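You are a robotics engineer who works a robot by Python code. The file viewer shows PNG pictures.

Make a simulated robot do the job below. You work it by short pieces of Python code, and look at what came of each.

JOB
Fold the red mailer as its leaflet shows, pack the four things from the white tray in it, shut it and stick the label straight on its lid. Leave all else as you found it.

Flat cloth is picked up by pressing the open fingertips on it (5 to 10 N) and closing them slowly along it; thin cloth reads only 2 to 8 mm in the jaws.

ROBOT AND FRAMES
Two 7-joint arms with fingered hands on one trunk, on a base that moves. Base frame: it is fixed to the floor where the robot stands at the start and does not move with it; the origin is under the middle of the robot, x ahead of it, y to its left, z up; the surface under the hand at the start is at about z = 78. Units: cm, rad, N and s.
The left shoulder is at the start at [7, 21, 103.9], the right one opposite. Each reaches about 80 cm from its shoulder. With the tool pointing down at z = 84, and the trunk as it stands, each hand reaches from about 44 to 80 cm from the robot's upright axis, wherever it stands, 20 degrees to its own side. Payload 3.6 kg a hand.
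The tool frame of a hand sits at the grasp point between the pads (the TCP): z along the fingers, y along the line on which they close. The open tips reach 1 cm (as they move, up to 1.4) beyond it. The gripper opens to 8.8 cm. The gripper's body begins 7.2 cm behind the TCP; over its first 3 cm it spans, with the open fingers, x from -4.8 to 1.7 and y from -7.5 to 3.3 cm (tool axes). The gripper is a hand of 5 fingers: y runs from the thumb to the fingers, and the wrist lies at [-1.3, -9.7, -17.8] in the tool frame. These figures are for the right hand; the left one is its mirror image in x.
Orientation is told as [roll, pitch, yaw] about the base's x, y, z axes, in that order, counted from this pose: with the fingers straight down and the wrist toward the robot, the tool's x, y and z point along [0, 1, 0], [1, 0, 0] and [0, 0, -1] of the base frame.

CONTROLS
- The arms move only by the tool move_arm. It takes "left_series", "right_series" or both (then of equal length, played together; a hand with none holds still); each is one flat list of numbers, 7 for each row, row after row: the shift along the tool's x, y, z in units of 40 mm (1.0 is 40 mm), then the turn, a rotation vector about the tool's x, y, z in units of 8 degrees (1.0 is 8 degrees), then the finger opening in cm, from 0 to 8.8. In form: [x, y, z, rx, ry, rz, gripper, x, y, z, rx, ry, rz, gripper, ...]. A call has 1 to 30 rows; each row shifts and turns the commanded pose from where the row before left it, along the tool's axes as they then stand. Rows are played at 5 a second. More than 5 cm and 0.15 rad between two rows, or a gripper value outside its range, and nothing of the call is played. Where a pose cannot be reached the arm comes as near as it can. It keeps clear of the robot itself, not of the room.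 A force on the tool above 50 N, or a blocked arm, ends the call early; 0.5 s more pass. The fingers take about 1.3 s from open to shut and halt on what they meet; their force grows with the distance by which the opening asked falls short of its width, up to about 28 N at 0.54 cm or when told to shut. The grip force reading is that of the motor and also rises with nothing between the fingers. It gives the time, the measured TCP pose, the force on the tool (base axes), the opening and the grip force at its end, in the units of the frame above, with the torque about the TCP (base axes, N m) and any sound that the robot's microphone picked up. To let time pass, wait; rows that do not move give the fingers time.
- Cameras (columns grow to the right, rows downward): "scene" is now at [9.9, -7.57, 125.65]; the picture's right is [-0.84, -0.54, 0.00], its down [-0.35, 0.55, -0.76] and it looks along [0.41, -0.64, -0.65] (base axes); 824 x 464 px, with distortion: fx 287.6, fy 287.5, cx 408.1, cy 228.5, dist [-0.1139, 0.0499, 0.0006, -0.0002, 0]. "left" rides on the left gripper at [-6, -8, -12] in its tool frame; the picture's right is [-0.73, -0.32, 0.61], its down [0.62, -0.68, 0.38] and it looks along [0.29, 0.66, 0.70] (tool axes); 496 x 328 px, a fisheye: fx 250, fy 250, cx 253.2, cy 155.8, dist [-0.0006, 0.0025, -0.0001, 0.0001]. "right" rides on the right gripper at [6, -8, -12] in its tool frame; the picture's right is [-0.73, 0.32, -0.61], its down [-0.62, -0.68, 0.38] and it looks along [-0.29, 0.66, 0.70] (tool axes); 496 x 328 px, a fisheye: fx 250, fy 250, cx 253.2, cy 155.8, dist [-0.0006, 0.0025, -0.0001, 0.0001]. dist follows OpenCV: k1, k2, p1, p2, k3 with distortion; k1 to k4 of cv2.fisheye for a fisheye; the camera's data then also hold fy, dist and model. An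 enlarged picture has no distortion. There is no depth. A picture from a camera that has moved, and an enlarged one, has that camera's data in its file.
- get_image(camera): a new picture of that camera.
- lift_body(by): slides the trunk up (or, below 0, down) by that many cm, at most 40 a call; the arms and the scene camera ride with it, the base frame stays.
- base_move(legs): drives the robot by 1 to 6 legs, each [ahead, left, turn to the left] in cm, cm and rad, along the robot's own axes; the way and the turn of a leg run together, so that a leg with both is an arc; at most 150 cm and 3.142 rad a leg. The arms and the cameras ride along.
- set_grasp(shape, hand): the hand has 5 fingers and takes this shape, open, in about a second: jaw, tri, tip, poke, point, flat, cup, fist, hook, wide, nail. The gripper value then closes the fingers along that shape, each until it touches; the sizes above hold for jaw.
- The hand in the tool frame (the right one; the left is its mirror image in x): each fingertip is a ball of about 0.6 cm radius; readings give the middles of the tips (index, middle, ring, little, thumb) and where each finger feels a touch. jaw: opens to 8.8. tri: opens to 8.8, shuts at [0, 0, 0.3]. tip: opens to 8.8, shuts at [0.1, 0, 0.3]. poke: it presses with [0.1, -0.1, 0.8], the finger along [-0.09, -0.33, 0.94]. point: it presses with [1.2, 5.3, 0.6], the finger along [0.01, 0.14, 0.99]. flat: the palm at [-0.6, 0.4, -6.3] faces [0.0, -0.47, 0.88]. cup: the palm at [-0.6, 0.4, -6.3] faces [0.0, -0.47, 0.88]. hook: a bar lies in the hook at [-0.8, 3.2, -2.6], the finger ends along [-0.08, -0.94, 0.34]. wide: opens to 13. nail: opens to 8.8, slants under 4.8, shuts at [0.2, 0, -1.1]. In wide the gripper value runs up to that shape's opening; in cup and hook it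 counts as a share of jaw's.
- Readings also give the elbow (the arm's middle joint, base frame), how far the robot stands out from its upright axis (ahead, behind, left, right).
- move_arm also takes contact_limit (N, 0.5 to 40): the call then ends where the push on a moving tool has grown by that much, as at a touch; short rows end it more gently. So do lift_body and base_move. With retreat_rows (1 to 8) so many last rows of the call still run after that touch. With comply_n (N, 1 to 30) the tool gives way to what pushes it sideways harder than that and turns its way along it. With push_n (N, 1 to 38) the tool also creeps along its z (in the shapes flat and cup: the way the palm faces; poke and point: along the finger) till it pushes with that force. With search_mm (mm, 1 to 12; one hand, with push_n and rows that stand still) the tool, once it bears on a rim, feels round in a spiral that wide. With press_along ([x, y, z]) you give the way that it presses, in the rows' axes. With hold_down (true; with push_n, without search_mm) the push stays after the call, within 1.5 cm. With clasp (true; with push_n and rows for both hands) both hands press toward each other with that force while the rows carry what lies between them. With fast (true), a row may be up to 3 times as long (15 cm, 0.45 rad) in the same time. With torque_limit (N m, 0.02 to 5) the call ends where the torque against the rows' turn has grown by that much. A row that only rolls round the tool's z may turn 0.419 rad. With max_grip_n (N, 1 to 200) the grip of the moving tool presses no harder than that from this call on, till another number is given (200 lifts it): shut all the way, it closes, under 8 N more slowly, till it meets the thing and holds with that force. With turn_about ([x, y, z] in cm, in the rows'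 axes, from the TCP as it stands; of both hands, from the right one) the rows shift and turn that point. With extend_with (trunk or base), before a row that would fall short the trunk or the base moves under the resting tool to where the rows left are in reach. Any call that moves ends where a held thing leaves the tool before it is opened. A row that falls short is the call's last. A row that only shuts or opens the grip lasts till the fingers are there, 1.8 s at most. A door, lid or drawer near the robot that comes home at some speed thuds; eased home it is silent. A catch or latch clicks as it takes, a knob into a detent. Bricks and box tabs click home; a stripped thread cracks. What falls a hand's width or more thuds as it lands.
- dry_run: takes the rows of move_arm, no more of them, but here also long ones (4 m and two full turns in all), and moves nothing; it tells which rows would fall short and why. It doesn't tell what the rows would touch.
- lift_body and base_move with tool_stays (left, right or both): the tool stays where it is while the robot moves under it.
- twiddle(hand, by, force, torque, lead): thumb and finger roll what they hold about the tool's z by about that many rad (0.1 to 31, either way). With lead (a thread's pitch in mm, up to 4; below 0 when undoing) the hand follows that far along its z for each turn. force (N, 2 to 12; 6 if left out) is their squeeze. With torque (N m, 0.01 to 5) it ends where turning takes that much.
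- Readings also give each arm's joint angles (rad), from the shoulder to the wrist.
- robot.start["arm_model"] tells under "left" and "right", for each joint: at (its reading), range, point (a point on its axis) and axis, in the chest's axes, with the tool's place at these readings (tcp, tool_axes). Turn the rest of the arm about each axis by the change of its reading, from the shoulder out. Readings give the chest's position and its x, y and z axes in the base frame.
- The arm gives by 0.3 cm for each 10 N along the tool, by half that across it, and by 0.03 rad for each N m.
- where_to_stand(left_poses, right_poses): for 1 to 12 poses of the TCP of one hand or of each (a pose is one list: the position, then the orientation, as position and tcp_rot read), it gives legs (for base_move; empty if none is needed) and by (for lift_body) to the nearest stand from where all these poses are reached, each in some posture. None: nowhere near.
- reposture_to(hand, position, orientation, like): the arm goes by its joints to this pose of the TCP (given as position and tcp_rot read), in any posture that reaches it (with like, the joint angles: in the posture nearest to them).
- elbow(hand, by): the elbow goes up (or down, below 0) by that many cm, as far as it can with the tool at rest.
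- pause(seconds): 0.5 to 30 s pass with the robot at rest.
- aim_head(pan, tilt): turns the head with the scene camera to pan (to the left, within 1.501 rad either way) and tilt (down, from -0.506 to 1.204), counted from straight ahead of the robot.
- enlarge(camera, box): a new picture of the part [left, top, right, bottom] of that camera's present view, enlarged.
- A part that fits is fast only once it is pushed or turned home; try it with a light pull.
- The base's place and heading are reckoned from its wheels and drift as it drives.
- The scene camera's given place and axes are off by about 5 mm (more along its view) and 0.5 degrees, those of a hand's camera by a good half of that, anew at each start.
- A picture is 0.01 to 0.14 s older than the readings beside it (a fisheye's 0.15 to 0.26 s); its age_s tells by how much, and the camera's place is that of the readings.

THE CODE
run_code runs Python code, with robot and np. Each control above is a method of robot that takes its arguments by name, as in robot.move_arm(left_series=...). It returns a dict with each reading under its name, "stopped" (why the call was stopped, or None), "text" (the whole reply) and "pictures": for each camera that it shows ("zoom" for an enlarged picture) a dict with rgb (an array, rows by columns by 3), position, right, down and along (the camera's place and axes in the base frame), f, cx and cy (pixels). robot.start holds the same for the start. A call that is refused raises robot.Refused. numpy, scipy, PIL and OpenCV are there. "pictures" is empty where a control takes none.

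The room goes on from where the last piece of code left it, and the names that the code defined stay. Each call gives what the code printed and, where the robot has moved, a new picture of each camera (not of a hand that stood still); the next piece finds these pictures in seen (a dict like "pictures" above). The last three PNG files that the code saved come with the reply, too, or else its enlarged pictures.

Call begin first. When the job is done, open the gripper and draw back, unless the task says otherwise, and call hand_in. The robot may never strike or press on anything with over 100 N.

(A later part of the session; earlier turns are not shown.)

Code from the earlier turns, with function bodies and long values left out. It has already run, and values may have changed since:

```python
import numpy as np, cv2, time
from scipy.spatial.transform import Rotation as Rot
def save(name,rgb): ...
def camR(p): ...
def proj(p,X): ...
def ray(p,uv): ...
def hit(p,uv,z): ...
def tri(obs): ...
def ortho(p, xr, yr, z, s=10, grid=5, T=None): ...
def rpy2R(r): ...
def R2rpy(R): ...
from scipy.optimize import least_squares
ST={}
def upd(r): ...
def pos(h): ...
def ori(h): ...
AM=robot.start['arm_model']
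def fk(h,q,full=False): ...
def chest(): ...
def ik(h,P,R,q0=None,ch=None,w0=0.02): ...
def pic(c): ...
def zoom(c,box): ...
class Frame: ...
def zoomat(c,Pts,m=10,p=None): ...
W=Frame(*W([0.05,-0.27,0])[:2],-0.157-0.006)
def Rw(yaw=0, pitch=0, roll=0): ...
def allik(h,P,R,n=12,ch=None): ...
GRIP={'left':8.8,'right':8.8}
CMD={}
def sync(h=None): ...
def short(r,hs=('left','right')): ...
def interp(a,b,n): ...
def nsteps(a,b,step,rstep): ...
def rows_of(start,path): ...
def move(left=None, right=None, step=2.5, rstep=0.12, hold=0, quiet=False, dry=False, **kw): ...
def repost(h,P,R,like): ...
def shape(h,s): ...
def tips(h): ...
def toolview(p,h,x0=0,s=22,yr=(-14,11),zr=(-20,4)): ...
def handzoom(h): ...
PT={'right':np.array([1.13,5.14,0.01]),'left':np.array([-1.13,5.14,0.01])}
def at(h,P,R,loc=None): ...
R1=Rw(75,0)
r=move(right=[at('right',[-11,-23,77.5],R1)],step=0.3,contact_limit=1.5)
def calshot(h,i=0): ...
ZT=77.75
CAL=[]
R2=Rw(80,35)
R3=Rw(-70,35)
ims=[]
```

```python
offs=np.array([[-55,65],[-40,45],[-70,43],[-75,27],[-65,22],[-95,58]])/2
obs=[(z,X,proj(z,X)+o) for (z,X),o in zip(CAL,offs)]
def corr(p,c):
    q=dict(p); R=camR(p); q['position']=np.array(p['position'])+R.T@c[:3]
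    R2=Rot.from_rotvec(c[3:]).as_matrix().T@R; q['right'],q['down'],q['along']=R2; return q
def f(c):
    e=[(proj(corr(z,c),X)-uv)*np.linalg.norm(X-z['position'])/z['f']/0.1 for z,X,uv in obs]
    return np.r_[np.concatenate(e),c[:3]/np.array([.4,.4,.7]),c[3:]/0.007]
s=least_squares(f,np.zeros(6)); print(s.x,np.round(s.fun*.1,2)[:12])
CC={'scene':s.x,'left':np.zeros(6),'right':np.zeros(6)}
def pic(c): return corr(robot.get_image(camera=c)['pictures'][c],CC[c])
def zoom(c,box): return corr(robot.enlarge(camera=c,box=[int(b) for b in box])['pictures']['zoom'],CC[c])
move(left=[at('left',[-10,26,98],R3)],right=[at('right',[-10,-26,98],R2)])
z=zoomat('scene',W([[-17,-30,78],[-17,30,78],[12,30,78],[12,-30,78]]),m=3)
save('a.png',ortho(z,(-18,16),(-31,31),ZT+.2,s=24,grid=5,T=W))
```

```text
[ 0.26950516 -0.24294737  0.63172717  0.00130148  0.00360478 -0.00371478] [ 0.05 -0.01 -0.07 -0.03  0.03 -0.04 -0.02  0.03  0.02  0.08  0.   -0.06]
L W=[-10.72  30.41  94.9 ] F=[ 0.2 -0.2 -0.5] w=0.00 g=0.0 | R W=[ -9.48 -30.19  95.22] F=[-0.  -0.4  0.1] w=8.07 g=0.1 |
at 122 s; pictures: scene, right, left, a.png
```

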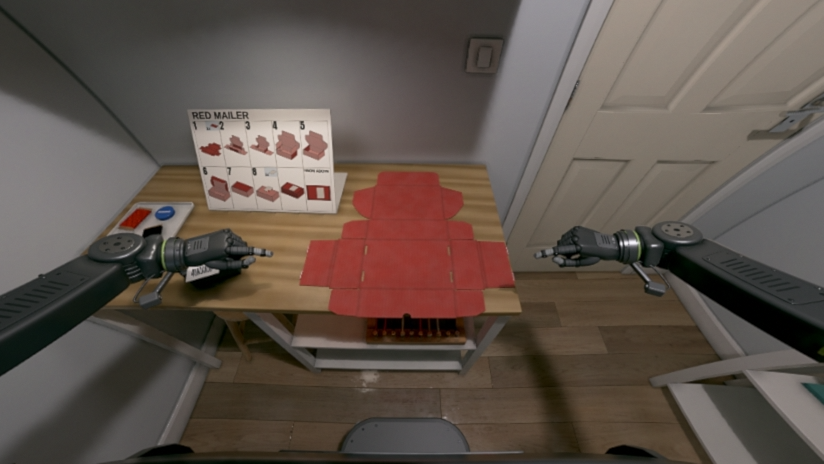

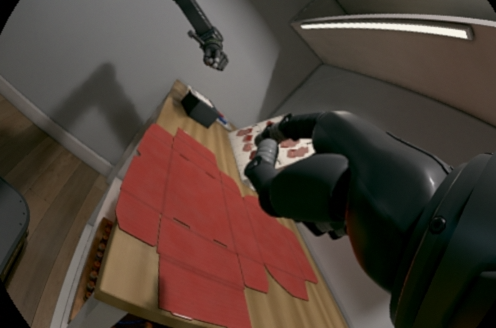

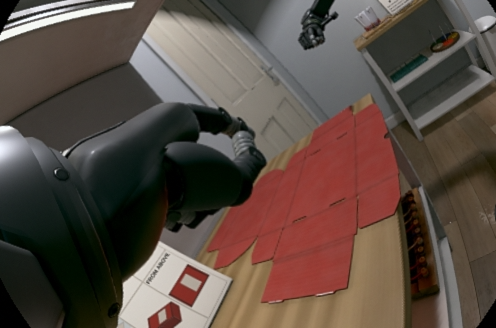

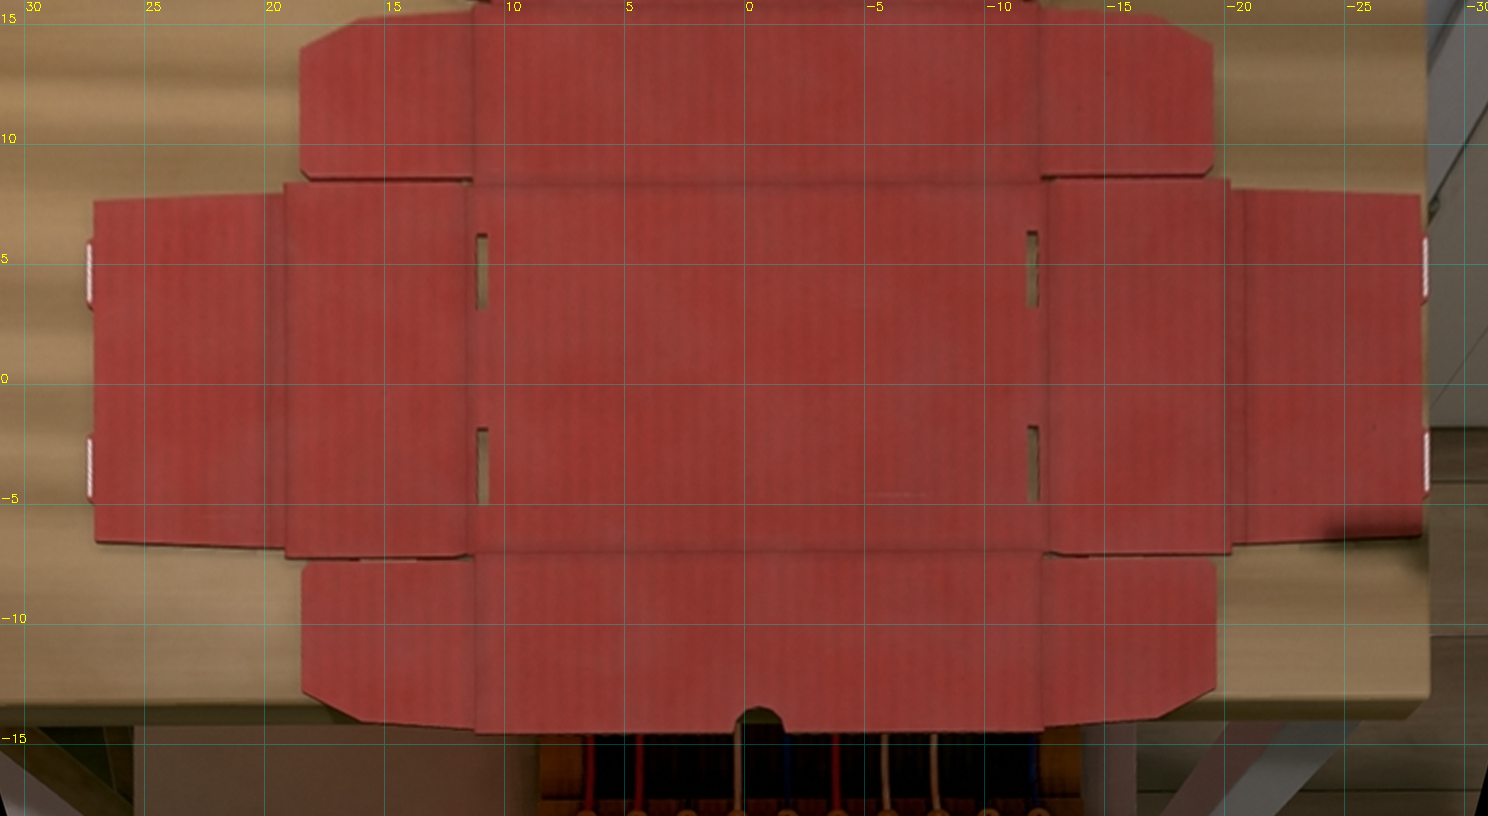

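```python
W=Frame(*W([0.68,-0.58,0])[:2],W.a+0.004); print(W.o,W.a)
lib5=r'''
def _m(pts,s): return [(x,s*y) for x,y in pts]
PAN={'base':(None,None,None,[(-7.65,-12.05),(7.65,-12.05),(7.65,12.05),(-7.65,12.05)]),
 'F':('base',(-7.65,0),(0,1),[(-7.65,-11.85),(-15.2,-11.85),(-15.2,11.85),(-7.65,11.85)]),
 'B':('base',(7.65,0),(0,-1),[(7.65,-11.85),(15.15,-11.85),(15.15,11.85),(7.65,11.85)]),
 'lid':('B',(15.15,0),(0,-1),[(15.15,-11.05),(30.2,-11.05),(30.2,11.05),(15.15,11.05)]),
 'T':('lid',(30.2,0),(0,-1),[(30.2,-10.5),(35,-10.5),(36.5,-9.9),(37.1,-8.4),(37.1,8.4),(36.5,9.9),(35,10.5),(30.2,10.5)])}
for n,s in(('L',1),('R',-1)):
    PAN['eF'+n]=('F',(0,s*11.85),(s,0),_m([(-8,11.85),(-8,18.7),(-8.4,19.05),(-13.4,19.05),(-14.7,16.6),(-14.95,11.85)],s))
    PAN['eB'+n]=('B',(0,s*11.85),(s,0),_m([(8,11.85),(8,18.7),(8.4,19.05),(13.4,19.05),(14.7,16.6),(14.95,11.85)],s))
    PAN['S'+n]=('base',(0,s*12.05),(s,0),_m([(-7.8,12.05),(-7.8,19.7),(7.8,19.7),(7.8,12.05)],s))
    PAN['M'+n]=('S'+n,(0,s*19.7),(s,0),_m([(-7.35,19.7),(-7.35,20.35),(7.35,20.35),(7.35,19.7)],s))
    PAN['I'+n]=('M'+n,(0,s*20.35),(s,0),_m([(-7.35,20.35),(-7.1,27.65),(7.1,27.65),(7.35,20.35)],s))
    PAN['w'+n]=('lid',(0,s*11.05),(s,0),_m([(15.4,11.05),(15.7,12.4),(17,14.2),(19,15.9),(21.7,17.65),(27.2,17.65),(29.5,11.05)],s))
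BOX=dict(x=0.,y=0.,a=0.)
def ptf(n,b):
    par,p,ax,_=PAN[n]
    if par is None:
        R=Rot.from_euler('zyx',[b.get('a',0),b.get('ry',0),b.get('rx',0)],degrees=True).as_matrix(); return R,np.array([b['x'],b['y'],ZT+.15+b.get('z',0)])
    R,t=ptf(par,b); Ri=Rot.from_rotvec(np.radians(b.get(n,0))*np.array([ax[0],ax[1],0.])).as_matrix(); p=np.array([p[0],p[1],0.])
    return R@Ri,t+R@(p-Ri@p)
def bp(n,x,y,z=0,b=None,**kw):
    b=dict(BOX if b is None else b,**kw); R,t=ptf(n,b); return R@np.array([x,y,z],float)+t
def poly(n,b): return np.array([bp(n,x,y,0,b) for x,y in PAN[n][3]])
def overlay(p,b=None,gam=.7,names=None):
    b=BOX if b is None else b; im=(255*(p['rgb']/255.)**gam).astype(np.uint8).copy()
    for n in names or PAN:
        P=poly(n,b); P=np.concatenate([np.linspace(P[i],P[(i+1)%len(P)],6) for i in range(len(P))])
        uv=proj(p,W(P)); cv2.polylines(im,[np.clip(uv*8,-1e5,1e5).astype(np.int32)],True,(0,255,120),1,cv2.LINE_AA,3)
    return im
def view(x=(-16,16),y=(-22,22),z=(78,88),m=2):
    return zoomat('scene',W([[a,b,c] for a in x for b in y for c in z]),m=m)
def reach(h,poses,verbose=True):
    q=np.array(ST[h+'_joint angles']); rg=np.array(AM[h]['range']); out=[]
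    for P,R in poses:
        q,e=ik(h,W(P),R,q); out.append((round(e,2),np.round(q,2).tolist()))
    if verbose:
        for o in out: print(o)
    return out
'''
open('lib5.py','w').write(lib5); exec(lib5)
sync()
RL=Rw(-80,-15)
move(left=[at('left',[1,4,90],RL),at('left',[1,4,79.5],RL)])
r=move(left=[at('left',[1,4,78],RL)],step=0.3,contact_limit=1.5); print(tips('left')[0])
r=move(left=[(None,None)],hold=5,push_n=7,hold_down=True); print(tips('left')[0],ST['left_fingertips'][0])
for yaw,pit in [(45,45),(45,60),(30,45),(60,55)]:
    print(yaw,pit); reach('right',[at('right',[-16,-5,85],Rw(yaw,pit)),at('right',[-14.8,-4,76.9],Rw(yaw,pit))])
save('a.png',overlay(view(x=(-16,38),y=(-29,29),z=(78,))))
```

```text
[ 40.98403358 -60.95715887   0.        ] -0.159
L W=[ 1.14  8.89 80.92] F=[0.5 0.7 0.7] w=0.00 g=0.0 |   
L W=[ 1.66  9.04 80.14] F=[ 0.6 -0.1 -0.1] w=0.00 g=0.1 |  STOP:stopped in row 5 (left hand): the force on the tool changed by as much as was asked; the commanded pose now lies on the row's line, as far along as the tool got ['left_touch: [[-1.17, 5.49, 0.5], -, -, -, -]', "stopped in row 5 (left hand): the force on the tool changed by as much as was asked; the commanded pose now lies on the row's line, as far along as the tool got"]
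[ 1.28550661  3.86108773 78.78156089]
L W=[ 1.24  9.02 80.23] F=[-2.1  1.7  7.3] w=8.06 g=0.0 |   ['left_mean force: [-0.21, 1.17, 6.02]', 'left_touch: [[-0.95, 5.64, 0.44], -, -, -, -]', 'right_mean force: [0.07, 0.14, 0.01]']
[ 1.00162977  3.86143695 78.91449996] [-1.11, 5.21, 0.04]
45 45
(0.0, [-0.36, 0.59, -0.46, 1.87, 2.55, -0.26, -2.27])
(0.0, [-0.26, 0.39, -0.44, 1.48, 2.56, -0.49, -2.42])
45 60
(0.0, [-0.33, 0.42, -0.41, 1.6, 2.8, -0.66, -2.6])
(0.0, [-0.15, 0.27, -0.43, 1.11, 2.79, -0.92, -2.71])
30 45
(0.0, [-0.31, 0.67, -0.74, 1.93, 1.34, 0.38, -1.02])
(0.0, [-0.13, 0.56, -0.93, 1.55, 1.04, 0.54, -0.65])
60 55
(0.0, [-0.11, 0.65, -0.63, 1.57, 2.79, -0.69, -2.41])
(0.0, [0.02, 0.44, -0.66, 1.1, 2.76, -0.93, -2.52])
at 129 s; pictures: scene, left, a.png
```

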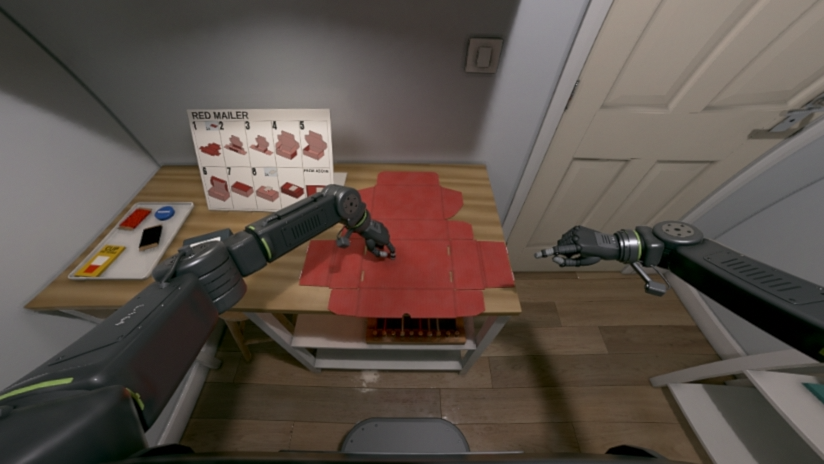

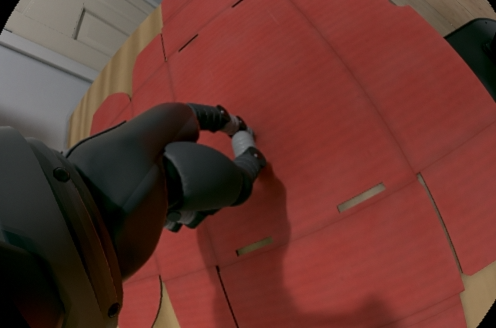

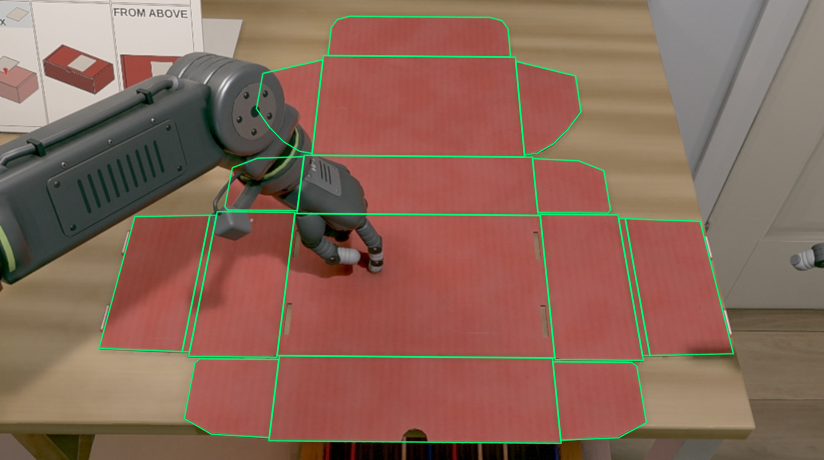

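```python
RF=Rw(45,45)
move(right=[at('right',[-19,-7,86],RF)]); print(ST['right_joint angles']); sync('right')
move(right=[at('right',[-17.5,-5,76.4],RF)])
r=move(right=[at('right',[-14.9,-4,76.4],RF)],step=.5,contact_limit=3); print(tips('right')[0])
if not r['stopped']:
    move(right=[at('right',bp('F',-14.8,-4,-0.9,F=a),RF) for a in range(0,46,5)],contact_limit=8); print(tips('right')[0])
save('a.png',overlay(view(),dict(BOX,F=45)))
```

```text
R W=[-20.82 -10.39  82.32] F=[ 0.5 -0.8 -0.2] w=8.07 g=0.0 |   ['left_touch: [[-1.02, 5.84, 0.47], -, -, -, -]']
[-0.538, 0.56, -0.304, 1.958, 2.344, -0.339, -2.112]
R W=[-19.33  -8.43  72.47] F=[-0.3  0.6 -0.4] w=8.07 g=0.1 |   ['left_touch: [[-0.91, 5.77, 0.44], -, -, -, -]']
R W=[-16.68  -7.46  72.83] F=[0.1 1.1 0.3] w=8.07 g=0.0 |   ['left_touch: [[-1.04, 5.83, 0.25], -, -, -, -]']
[-14.90238123  -4.04019981  76.49726516]
R W=[-15.21  -7.34  78.58] F=[-3.8 -1.5 -2.1] w=8.07 g=0.1 |   ['left_touch: [[-1.49, 5.77, 0.47], -, -, -, -]', 'right_touch: [[0.85, 5.93, -0.43], -, -, -, -]']
[-13.47916682  -3.89449694  82.33445767]
at 139 s; pictures: scene, right, left, a.png
```

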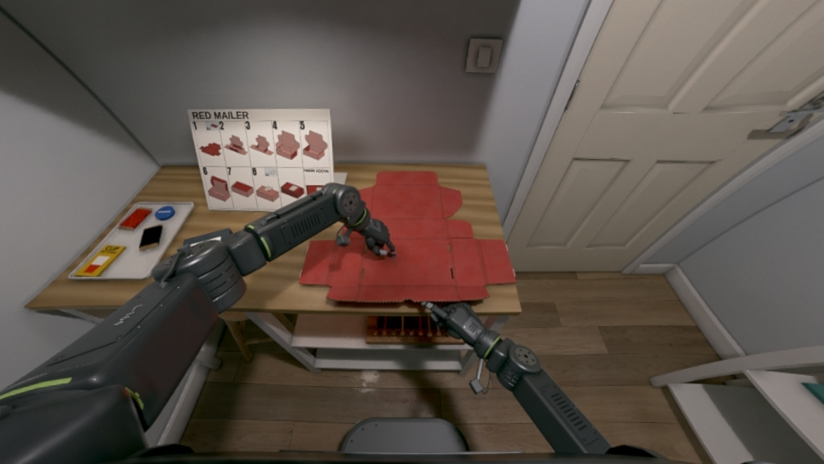

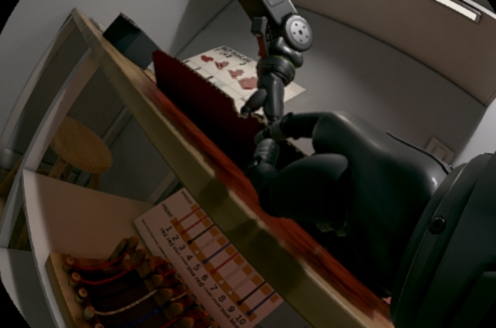

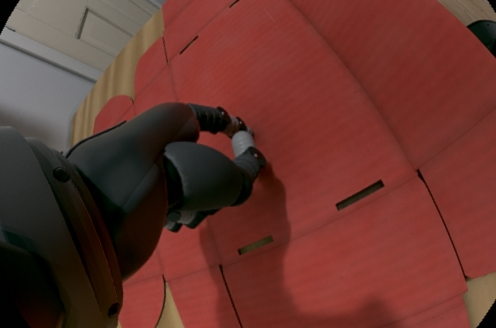

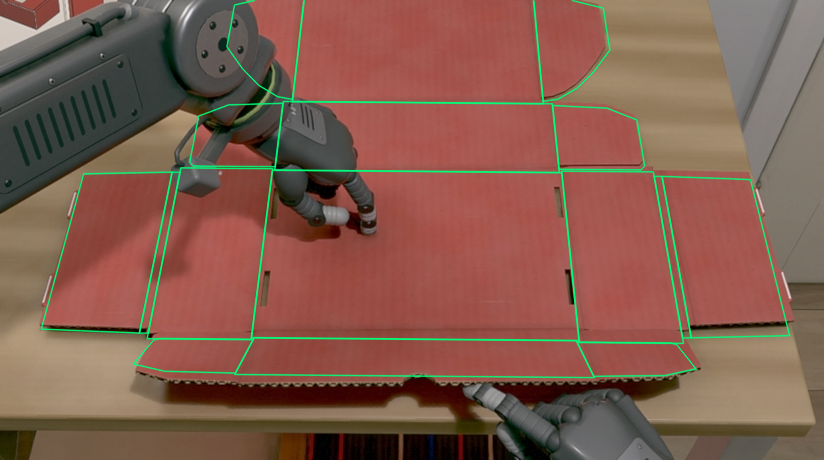

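```python
move(right=[at('right',[-15,-4,80.5],RF),at('right',[-17,-5,79.5],RF)],step=.7)
r=upd(robot.pause(seconds=1)); short(r)
save('a.png',overlay(view(),dict(BOX,F=20)))
```

```text
R W=[-18.89  -8.41  75.9 ] F=[-0.3 -0.2 -0.1] w=8.07 g=0.0 |   ['left_touch: [[-0.99, 5.72, 0.51], -, -, -, -]']
L W=[ 1.21  9.1  80.07] F=[-2.2  1.7  7.5] w=8.07 g=0.1 | R W=[-18.93  -8.42  75.89] F=[-0.9  0.4 -0.2] w=8.07 g=0.0 |   ['left_mean force: [-2.22, 1.96, 7.01]', 'left_touch: [[-0.86, 5.72, 0.42], -, -, -, -]', 'right_mean force: [-0.23, 0.13, -0.17]']
at 143 s; pictures: scene, right, left, a.png
```

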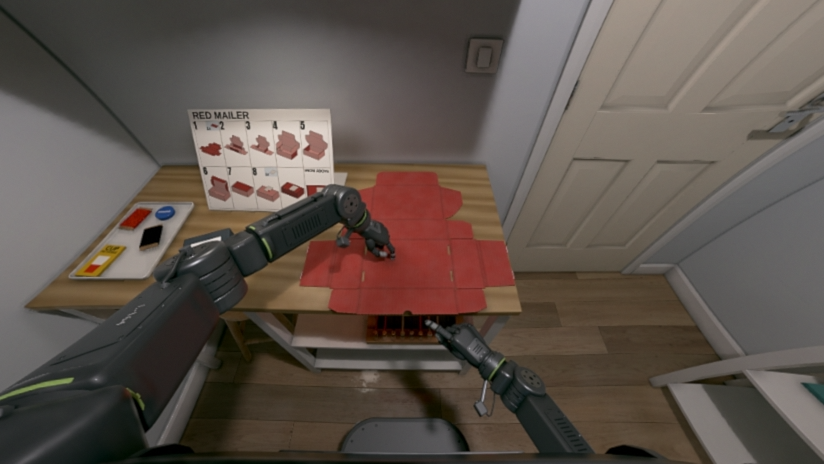

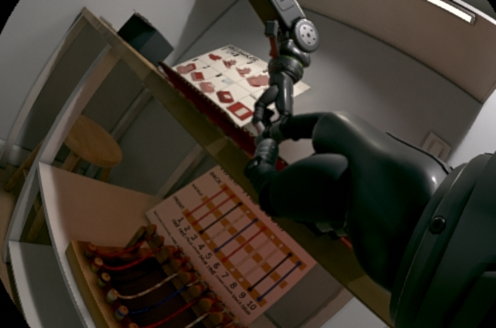

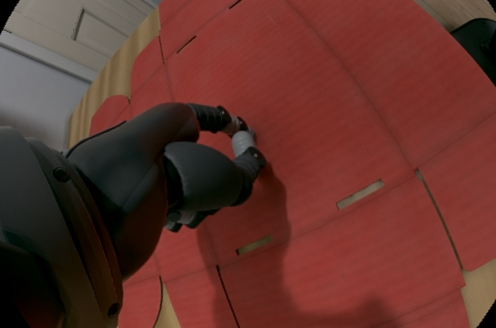

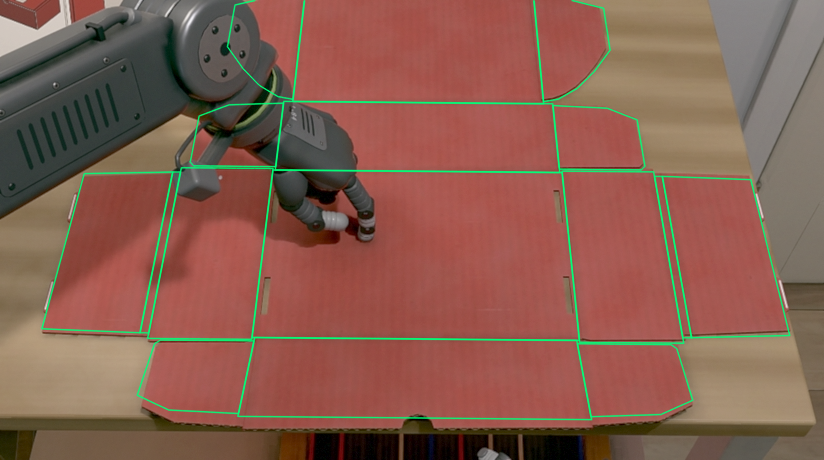

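```python
def press(h,P,R,n=10,zs=78.15,loc=None,appr=3):
    P=list(P)
    move(**{h:[at(h,P+[zs+appr],R,loc),at(h,P+[zs+1.3],R,loc)]},quiet=True)
    r=move(**{h:[at(h,P+[zs-0.3],R,loc)]},step=0.3,contact_limit=2.5,quiet=True)
    z=tips(h)[0]
    r=move(**{h:[(None,None)]},hold=5,push_n=n,hold_down=True,quiet=True); print('pressed',h,np.round(z,2),np.round(tips(h)[0],2),np.round(np.array(ST[h+'_ft_force'])@W.R,1))
def up(h,dz,**kw):
    return move(**{h:[(W.inv(CMD[h][0])+np.array([0,0,dz]) if np.isscalar(dz) else W.inv(CMD[h][0])+np.array(dz),None)]},**kw)
def short(r,hs=('left','right')):
    s=''
    for h in hs:
        s+='%s tip=%s F=%s w=%.2f g=%.1f'%(h[0].upper(),np.round(tips(h)[0],2),np.round(np.array(ST[h+'_ft_force'])@W.R,1),ST[h+'_width'],ST[h+'_finger_force'])
        if h+'_touch' in r: s+=' T='+str(r[h+'_touch'])
        s+=' | '
    ex=[l for l in r['text'].split('\n') if any(k in l.lower() for k in('sound','short','heard','click','thud')) and not l.startswith('stopped')]
    print(s,'STOP:'+str(r['stopped'])[:90] if r['stopped'] else '',ex if ex else '')
up('left',2.5); sync('left')
RL=Rw(-92,-15)
press('left',[-1.5,1.5],RL,12)
move(right=[at('right',[-17,-4,77.6],RF),at('right',[-14.7,-3,77.8],RF)],step=1)
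def arcF(a0,a1,r0,r1,R,y=-3,**kw):
    A=np.linspace(a0,a1,int(abs(a1-a0)/5)+1); Rr=np.linspace(r0,r1,len(A))
    return move(right=[at('right',bp('F',-7.65-r,y,-0.9,F=a),R) for a,r in zip(A,Rr)],**kw)
arcF(10,30,6.8,6.0,RF,contact_limit=10)
arcF(30,60,6.0,5.8,RF,contact_limit=10)
arcF(60,90,5.8,5.8,RF,contact_limit=10)
save('a.png',overlay(view(),dict(BOX,F=90)))
```

```text
L tip=[ 1.16  4.06 80.91] F=[-0.2  0.1 -0.4] w=8.07 g=0.1 |   
L tip=[-1.42  1.28 78.81] F=[ 0.1 -0.8  0.7] w=8.07 g=0.0 T=[[-1.04, 5.64, 0.51], None, None, None, None] |  STOP:stopped in row 5 (left hand): the force on the tool changed by as much as was asked; the c 
pressed left [-1.42  1.28 78.81] [-1.58  1.25 78.89] [-0.3  1.8 13.4]
R tip=[-14.85  -2.87  77.9 ] F=[-0.2 -0.2  0.5] w=8.07 g=0.1 |   
R tip=[-13.65  -2.94  80.22] F=[-2.4 -0.8 -2.8] w=0.00 g=0.0 T=[[0.88, 5.42, -1.77], None, None, None, None] |   
R tip=[-11.43  -3.08  82.51] F=[-5.1 -1.3 -2.6] w=8.07 g=0.0 T=[[0.94, 5.7, -0.21], None, None, None, None] |   
R tip=[-8.6  -2.75 84.28] F=[-3.8  0.5 -1.5] w=0.01 g=0.0 T=[[1.01, 6.19, 0.21], None, None, None, None] |
at 155 s; pictures: scene, right, left, a.png
```

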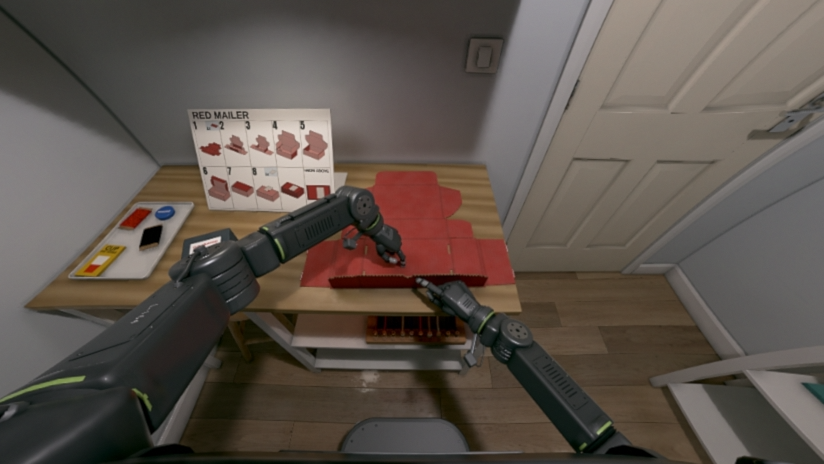

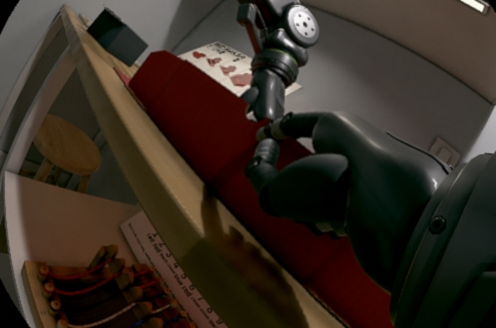

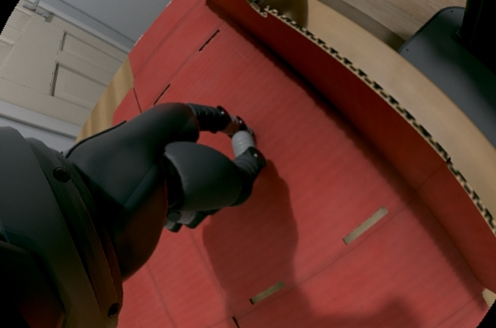

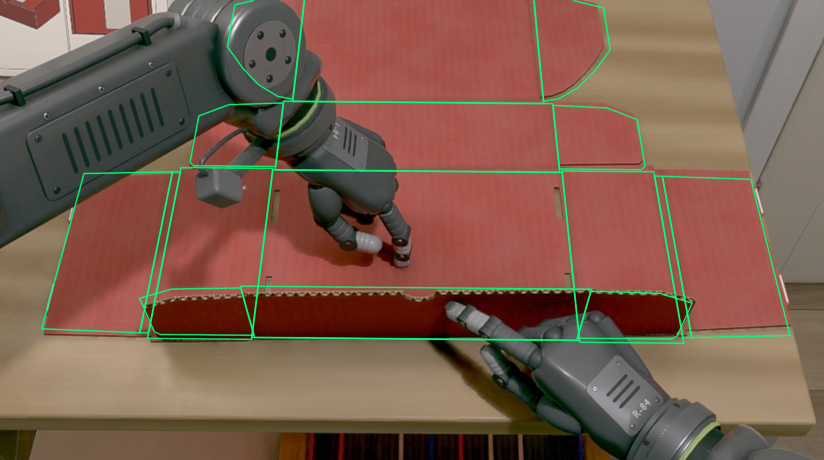

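```python
RF2=Rw(30,35)
arcF(95,122,5.8,5.8,RF2,contact_limit=10)
a=overlay(view(),dict(BOX,F=118))
arcF(110,80,5.8,5.8,RF2,step=3)
up('right',[-4,-2,2])
b=overlay(view(),dict(BOX,F=90))
save('a.png',np.vstack([a,b]))
```

```text
R tip=[-5.41 -2.87 83.63] F=[-3.9  1.   1.2] w=8.07 g=0.0 T=[[0.84, 5.77, 0.44], None, None, None, None] |   
R tip=[-9.69 -2.79 83.68] F=[0.1 0.4 0.4] w=0.02 g=0.0 |   
R tip=[-13.46  -5.05  85.62] F=[-0.6 -0.2  0.2] w=0.02 g=0.0 |
at 161 s; pictures: scene, right, left, a.png
```

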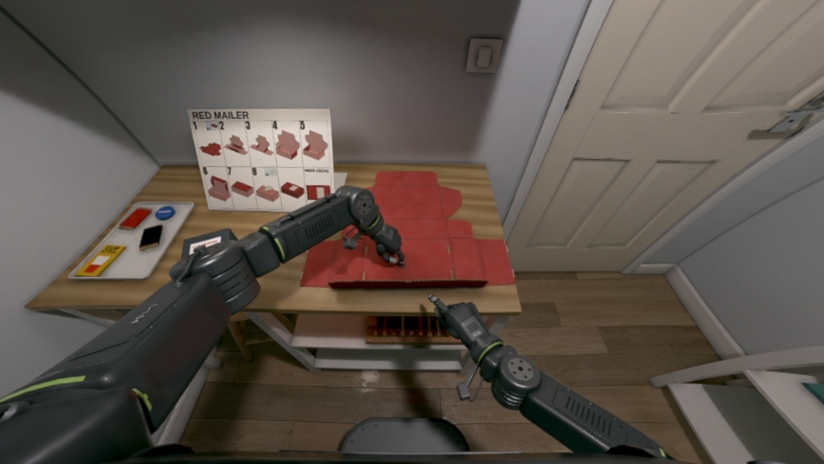

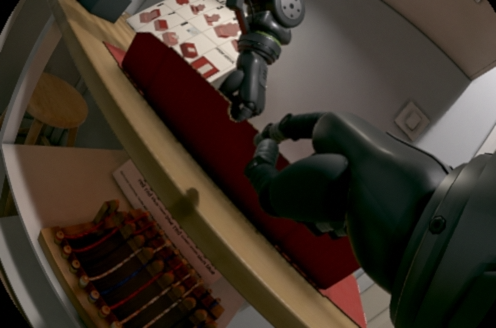

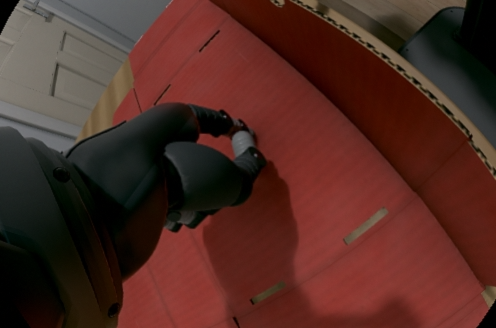

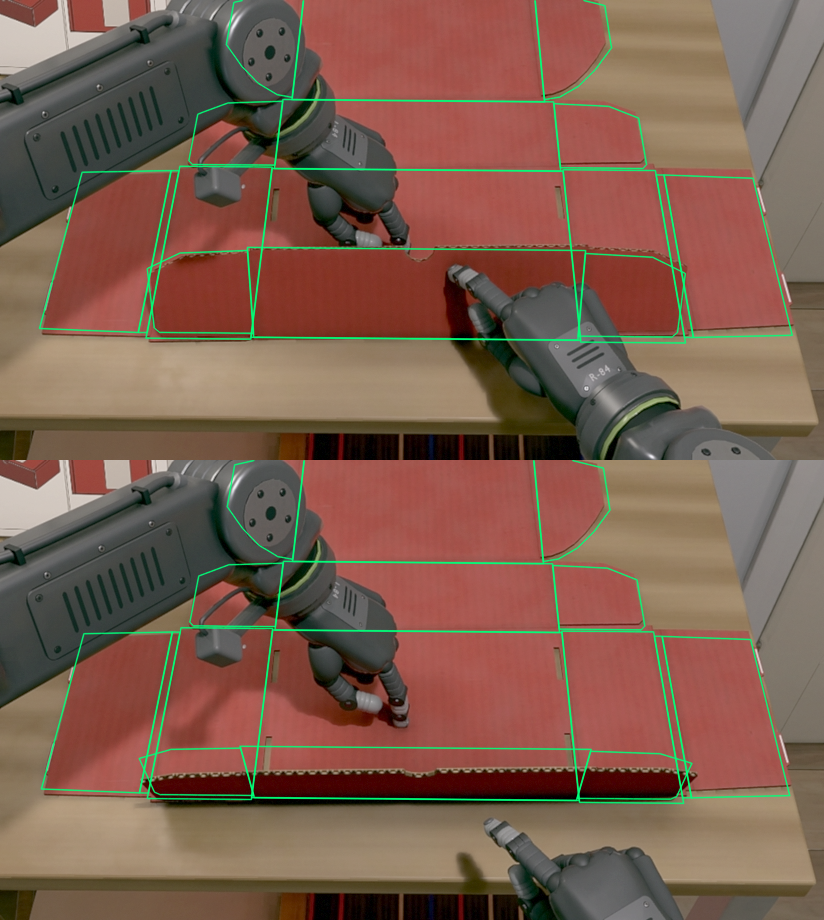

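```python
def fitbox(obs,keys,b=None,verbose=True):
    # obs: (pic, panel, (x,y[,z]), (u,v))
    b=dict(BOX if b is None else b)
    def f(v):
        bb=dict(b,**dict(zip(keys,v))); return np.concatenate([proj(p,W(bp(n,*xy,b=bb)))-np.array(uv) for p,n,xy,uv in obs])
    s=least_squares(f,[b.get(k,0.) for k in keys]); o=dict(b,**{k:round(float(v),2) for k,v in zip(keys,s.x)})
    if verbose: print({k:o[k] for k in keys},np.round(s.fun,1))
    return o
up('left',2.5,quiet=True); sync()
press('left',[3,1.5],RL,10)
RF3=Rw(30,20)
move(right=[at('right',bp('F',-13.5,-3,-1.5,F=72),RF3)],quiet=True)
arcF(75,138,5.8,6.0,RF3,contact_limit=12)
za=view()
arcF(130,70,6,6,RF3,step=3)
up('right',[-4,-2,2])
zb=view()
save('a.png',np.vstack([overlay(za,dict(BOX,F=135),names=['base','F']),overlay(zb,dict(BOX,F=90),names=['base','F'])]))
```

```text
L tip=[ 3.06  1.1  78.94] F=[-0.1  0.4  0. ] w=8.04 g=0.1 |  STOP:stopped in row 4 (left hand): the force on the tool changed by as much as was asked; the c 
pressed left [ 3.06  1.1  78.94] [ 2.98  1.24 78.85] [0.2 1.7 9.9]
R tip=[-3.78 -2.75 82.63] F=[-7.3 -1.6  2.2] w=0.02 g=0.0 T=[[0.85, 5.91, 0.38], None, None, None, None] |   
R tip=[-10.76  -2.87  83.38] F=[-0.5  0.3  0. ] w=8.06 g=0.1 |   
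R tip=[-14.78  -4.82  85.22] F=[ 0.9 -1.  -0.2] w=8.06 g=0.1 |
at 174 s; pictures: scene, right, left, a.png
```

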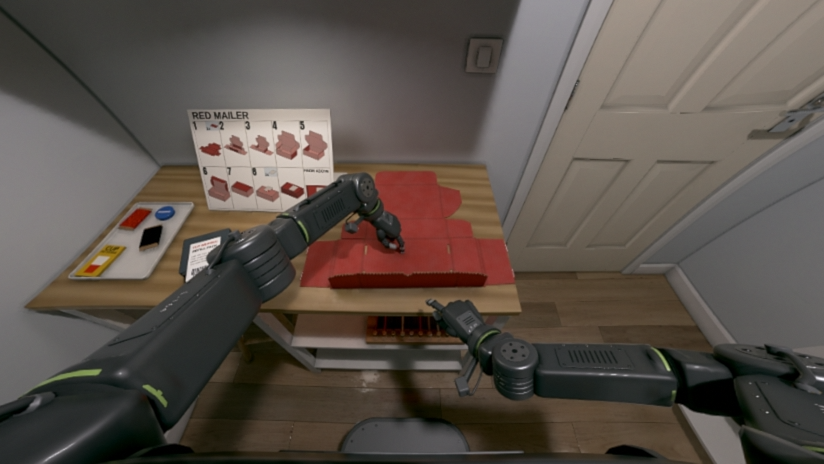

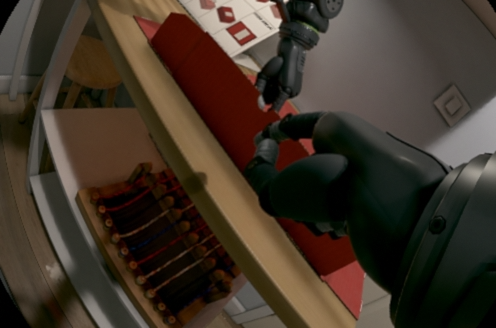

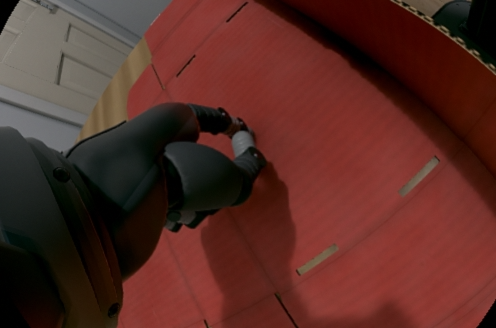

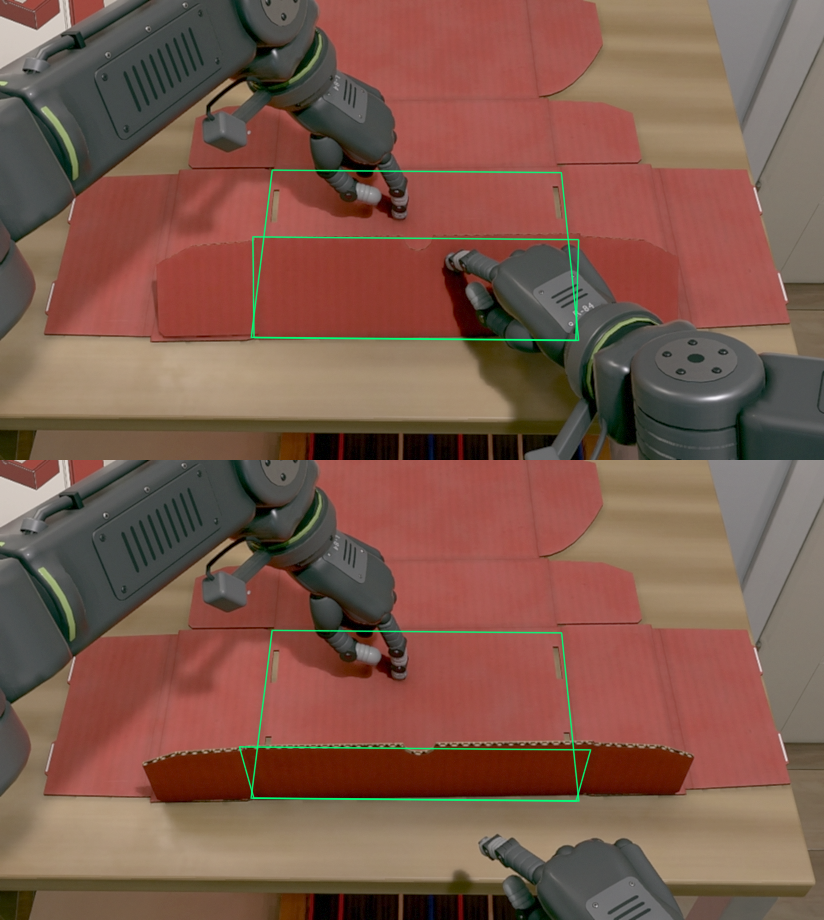

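```python
move(right=[at('right',[-16,-22,98],Rw(45,15))],quiet=True)
up('left',2,quiet=True); sync()
press('left',[5,4],RL,5)
r=up('left',[0,-4,0],step=.5)
BOX.update(F=91,a=1.2,y=-4)
save('a.png',overlay(view(x=(-16,38),y=(-34,26),z=(78,))))
```

```text
OFF right 8.05 0.102
OFF left 1.21 0.009
pressed left [ 4.84  3.88 79.01] [ 4.69  3.81 78.82] [0.6 0.6 3. ]
OFF left 3.85 0.003
L tip=[ 4.7   3.86 78.82] F=[0.9 1.7 5.2] w=8.05 g=0.1 T=[[-0.94, 5.46, 0.57], None, None, None, None] |   ['left hand out of reach, approached as far as the arm can: row 2 (row 2: the arm is stretched; short by 0.6 cm and 0.0 rad)']
at 181 s; pictures: scene, right, left, a.png
```

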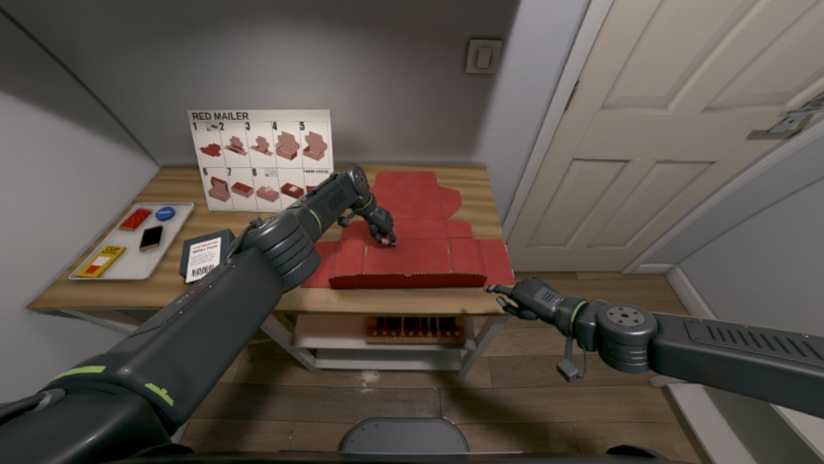

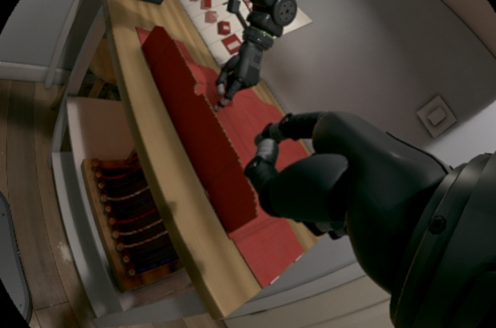

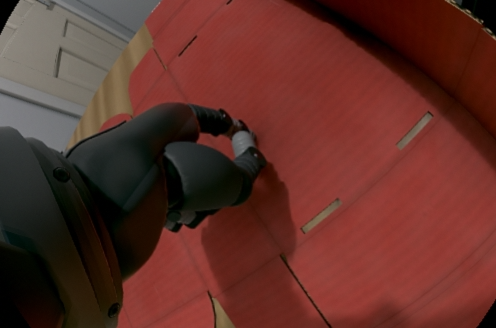

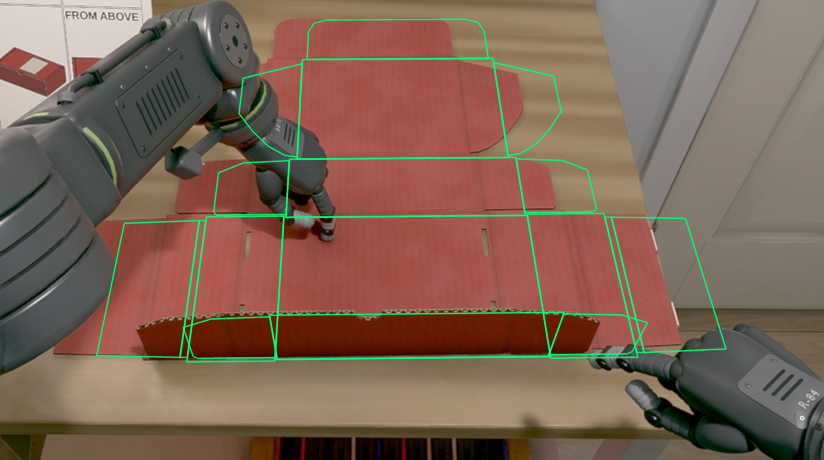

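```python
print(ST['left_joint angles'],ST['right_joint angles'])
sync(); up('left',[-1,3,14])
up('right',[4,-6,6])
r=upd(robot.lift_body(by=-6)); r=upd(robot.base_move(legs=[[6,-9,0]])); print(r['stopped']); sync()
upd(robot.aim_head(pan=0,tilt=0.95))
print(W.inv(chest()[0]),ST['left_joint angles'],ST['right_joint angles']); short(r)
BOX.update(y=0)
save('a.png',overlay(view(x=(-16,38),y=(-34,26),z=(78,))))
```

```text
[1.105, -0.028, -1.122, 0.241, 1.429, -1.164, -1.511] [1.627, 1.45, -2.452, 2.416, 2.868, 0.408, -1.724]
L tip=[ 3.61  6.55 92.79] F=[ 0.3 -0.6 -0.3] w=0.02 g=0.1 |   
OFF right 8.97 0.003
R tip=[-15.29 -15.98  93.74] F=[-0.2 -0.3  0.1] w=8.06 g=0.0 |   ['right hand out of reach, approached as far as the arm can: row 1 (row 1: joint 3, 5 at its end (1 is at the shoulder); short by 2.0 cm and 0.0 rad)']
None
[-47.78383224  -9.11345441 117.92      ] [1.307, 0.419, -1.412, 1.066, 1.662, -1.29, -1.04] [1.703, 1.454, -2.52, 2.416, 2.866, 0.398, -1.717]
L tip=[ 9.73 -2.59 86.77] F=[ 0.7 -0.5  0. ] w=0.02 g=0.1 | R tip=[ -9.27 -24.83  87.83] F=[ 0.1 -0.7 -0.3] w=8.06 g=0.1 |
at 188 s; pictures: scene, right, left, a.png
```

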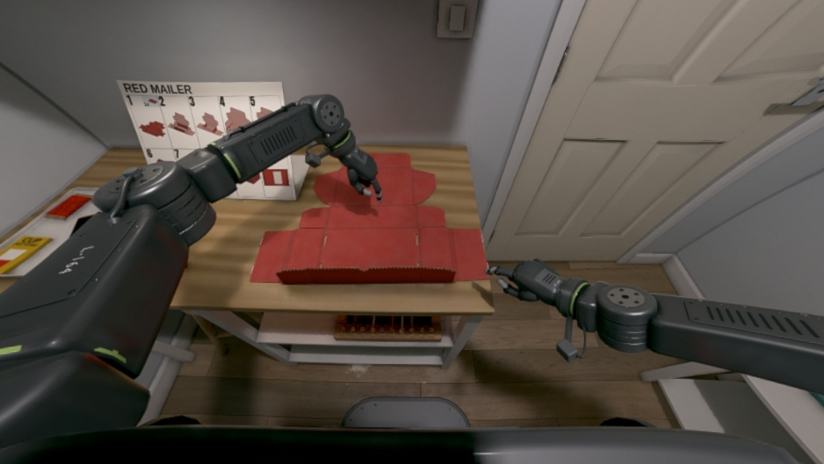

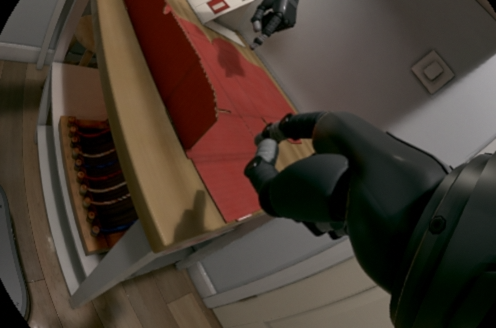

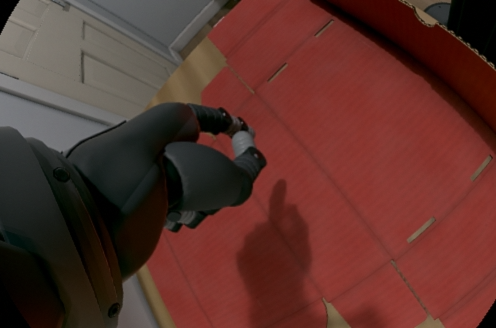

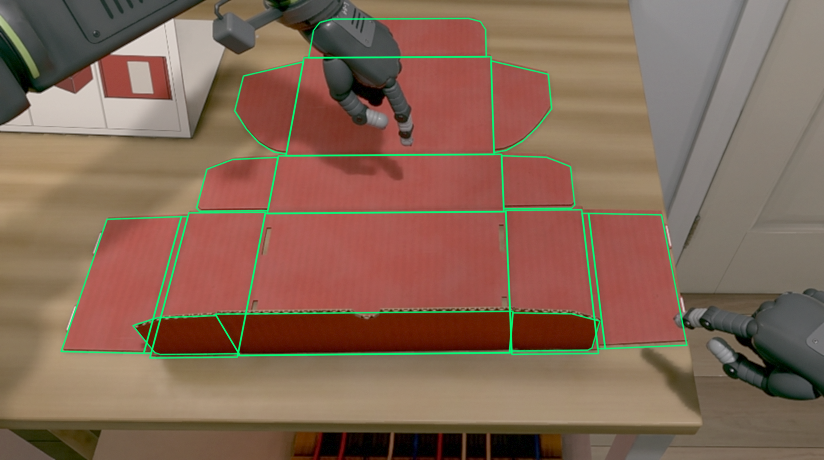

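```python
up('right',[8,0,8])
P,R=at('right',[8,-30,100],Rw(45,15))
for o in allik('right',W(P),R,16): print(o)
r=move(left=[at('left',[4,4,82],RL),at('left',[4,-10,79],RL)],dry=True); print({k:v for k,v in r.items() if k!='text'})
r=move(left=[at('left',[4,4,82],RL),at('left',[34,-10,79],RL)],dry=True); print({k:v for k,v in r.items() if k!='text'})
```

```text
OFF right 10.85 0.001
R tip=[ -8.8  -24.9   88.04] F=[-0.4  0.5 -1.1] w=8.06 g=0.0 |   ['right hand out of reach, approached as far as the arm can: row 1 (row 1: joint 3, 5 at its end (1 is at the shoulder); short by 1.8 cm and 0.0 rad)']
(array([ 1.54,  1.29, -1.67,  1.86,  1.82, -0.56, -0.38]), array([-29., -59., 117.]), 0.65)
(array([ 0.51,  0.98, -0.31,  1.86,  1.42, -1.09, -0.35]), array([-30., -55., 104.]), 0.33)
(array([ 1.54,  1.29, -1.68,  1.86, -1.32,  0.56,  2.76]), array([-29., -59., 117.]), 0.25)
(array([ 1.53,  1.29, -1.67,  1.86, -1.32,  0.56,  2.76]), array([-29., -59., 117.]), 0.24)
(array([ 0.99,  1.25, -1.02,  1.86, -1.48,  0.73,  2.81]), array([-30., -58., 113.]), 0.2)
(array([ 0.68,  1.15, -0.61,  1.86, -1.59,  0.89,  2.81]), array([-30., -57., 108.]), 0.19)
(array([-0.68,  2.43,  0.04,  1.86, -2.15, -0.37, -2.25]), array([-24., -50., 134.]), 0.14)
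(array([ 0.45,  0.79, -0.11,  1.86, -1.85,  1.29,  2.75]), array([-29., -51.,  99.]), 0.13)
(array([-1.04,  1.94,  0.77,  1.86,  2.13, -0.37, -0.57]), array([-28., -58., 123.]), 0.11)
(array([-0.68,  2.52, -0.03,  1.86, -1.97, -0.45, -2.36]), array([-23., -48., 135.]), 0.05)
(array([ 0.44,  0.68, -0.02,  1.86,  1.23, -1.39, -0.43]), array([-28., -49.,  98.]), 0.02)
every row is in reach
left fingertips at the last pose, as now bent (base frame): [[43.2, -71.6, 79.0], [46.0, -67.6, 85.2], [47.3, -67.8, 85.6], [48.2, -68.0, 86.0], [43.3, -69.5, 81.9]]
{'stopped': None, 'every row is in reach': '', 'left fingertips at the last pose, as now bent (base frame)': [[43.2, -71.6, 79.0], [46.0, -67.6, 85.2], [47.3, -67.8, 85.6], [48.2, -68.0, 86.0], [43.3, -69.5, 81.9]], 'pictures': {}}
left hand would fall short: row 9, 10, 11, 12, 13, 14, 15, 16, 17, 18 (row 9: the arm is stretched; short by 0.6 cm and 0.0 rad; no clear posture reaches the last pose from here; it does with the base 30.0 cm ahead and 0.0 to the left; with extend_with the robot looks for a place from which the rows are in reach)
left fingertips at the last pose, as now bent (base frame): [[72.9, -76.4, 79.1], [75.7, -72.4, 85.2], [77.0, -72.5, 85.7], [77.9, -72.8, 86.1], [73.0, -74.3, 81.9]]
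{'stopped': None, 'left hand would fall short': 'row 9, 10, 11, 12, 13, 14, 15, 16, 17, 18 (row 9: the arm is stretched; short by 0.6 cm and 0.0 rad; no clear posture reaches the last pose from here; it does with the base 30.0 cm ahead and 0.0 to the left; with extend_with the robot looks for a place from which the rows are in reach)', 'left fingertips at the last pose, as now bent (base frame)': [[72.9, -76.4, 79.1], [75.7, -72.4, 85.2], [77.0, -72.5, 85.7], [77.9, -72.8, 86.1], [73.0, -74.3, 81.9]], 'pictures': {}}
at 189 s; pictures: scene, right
```

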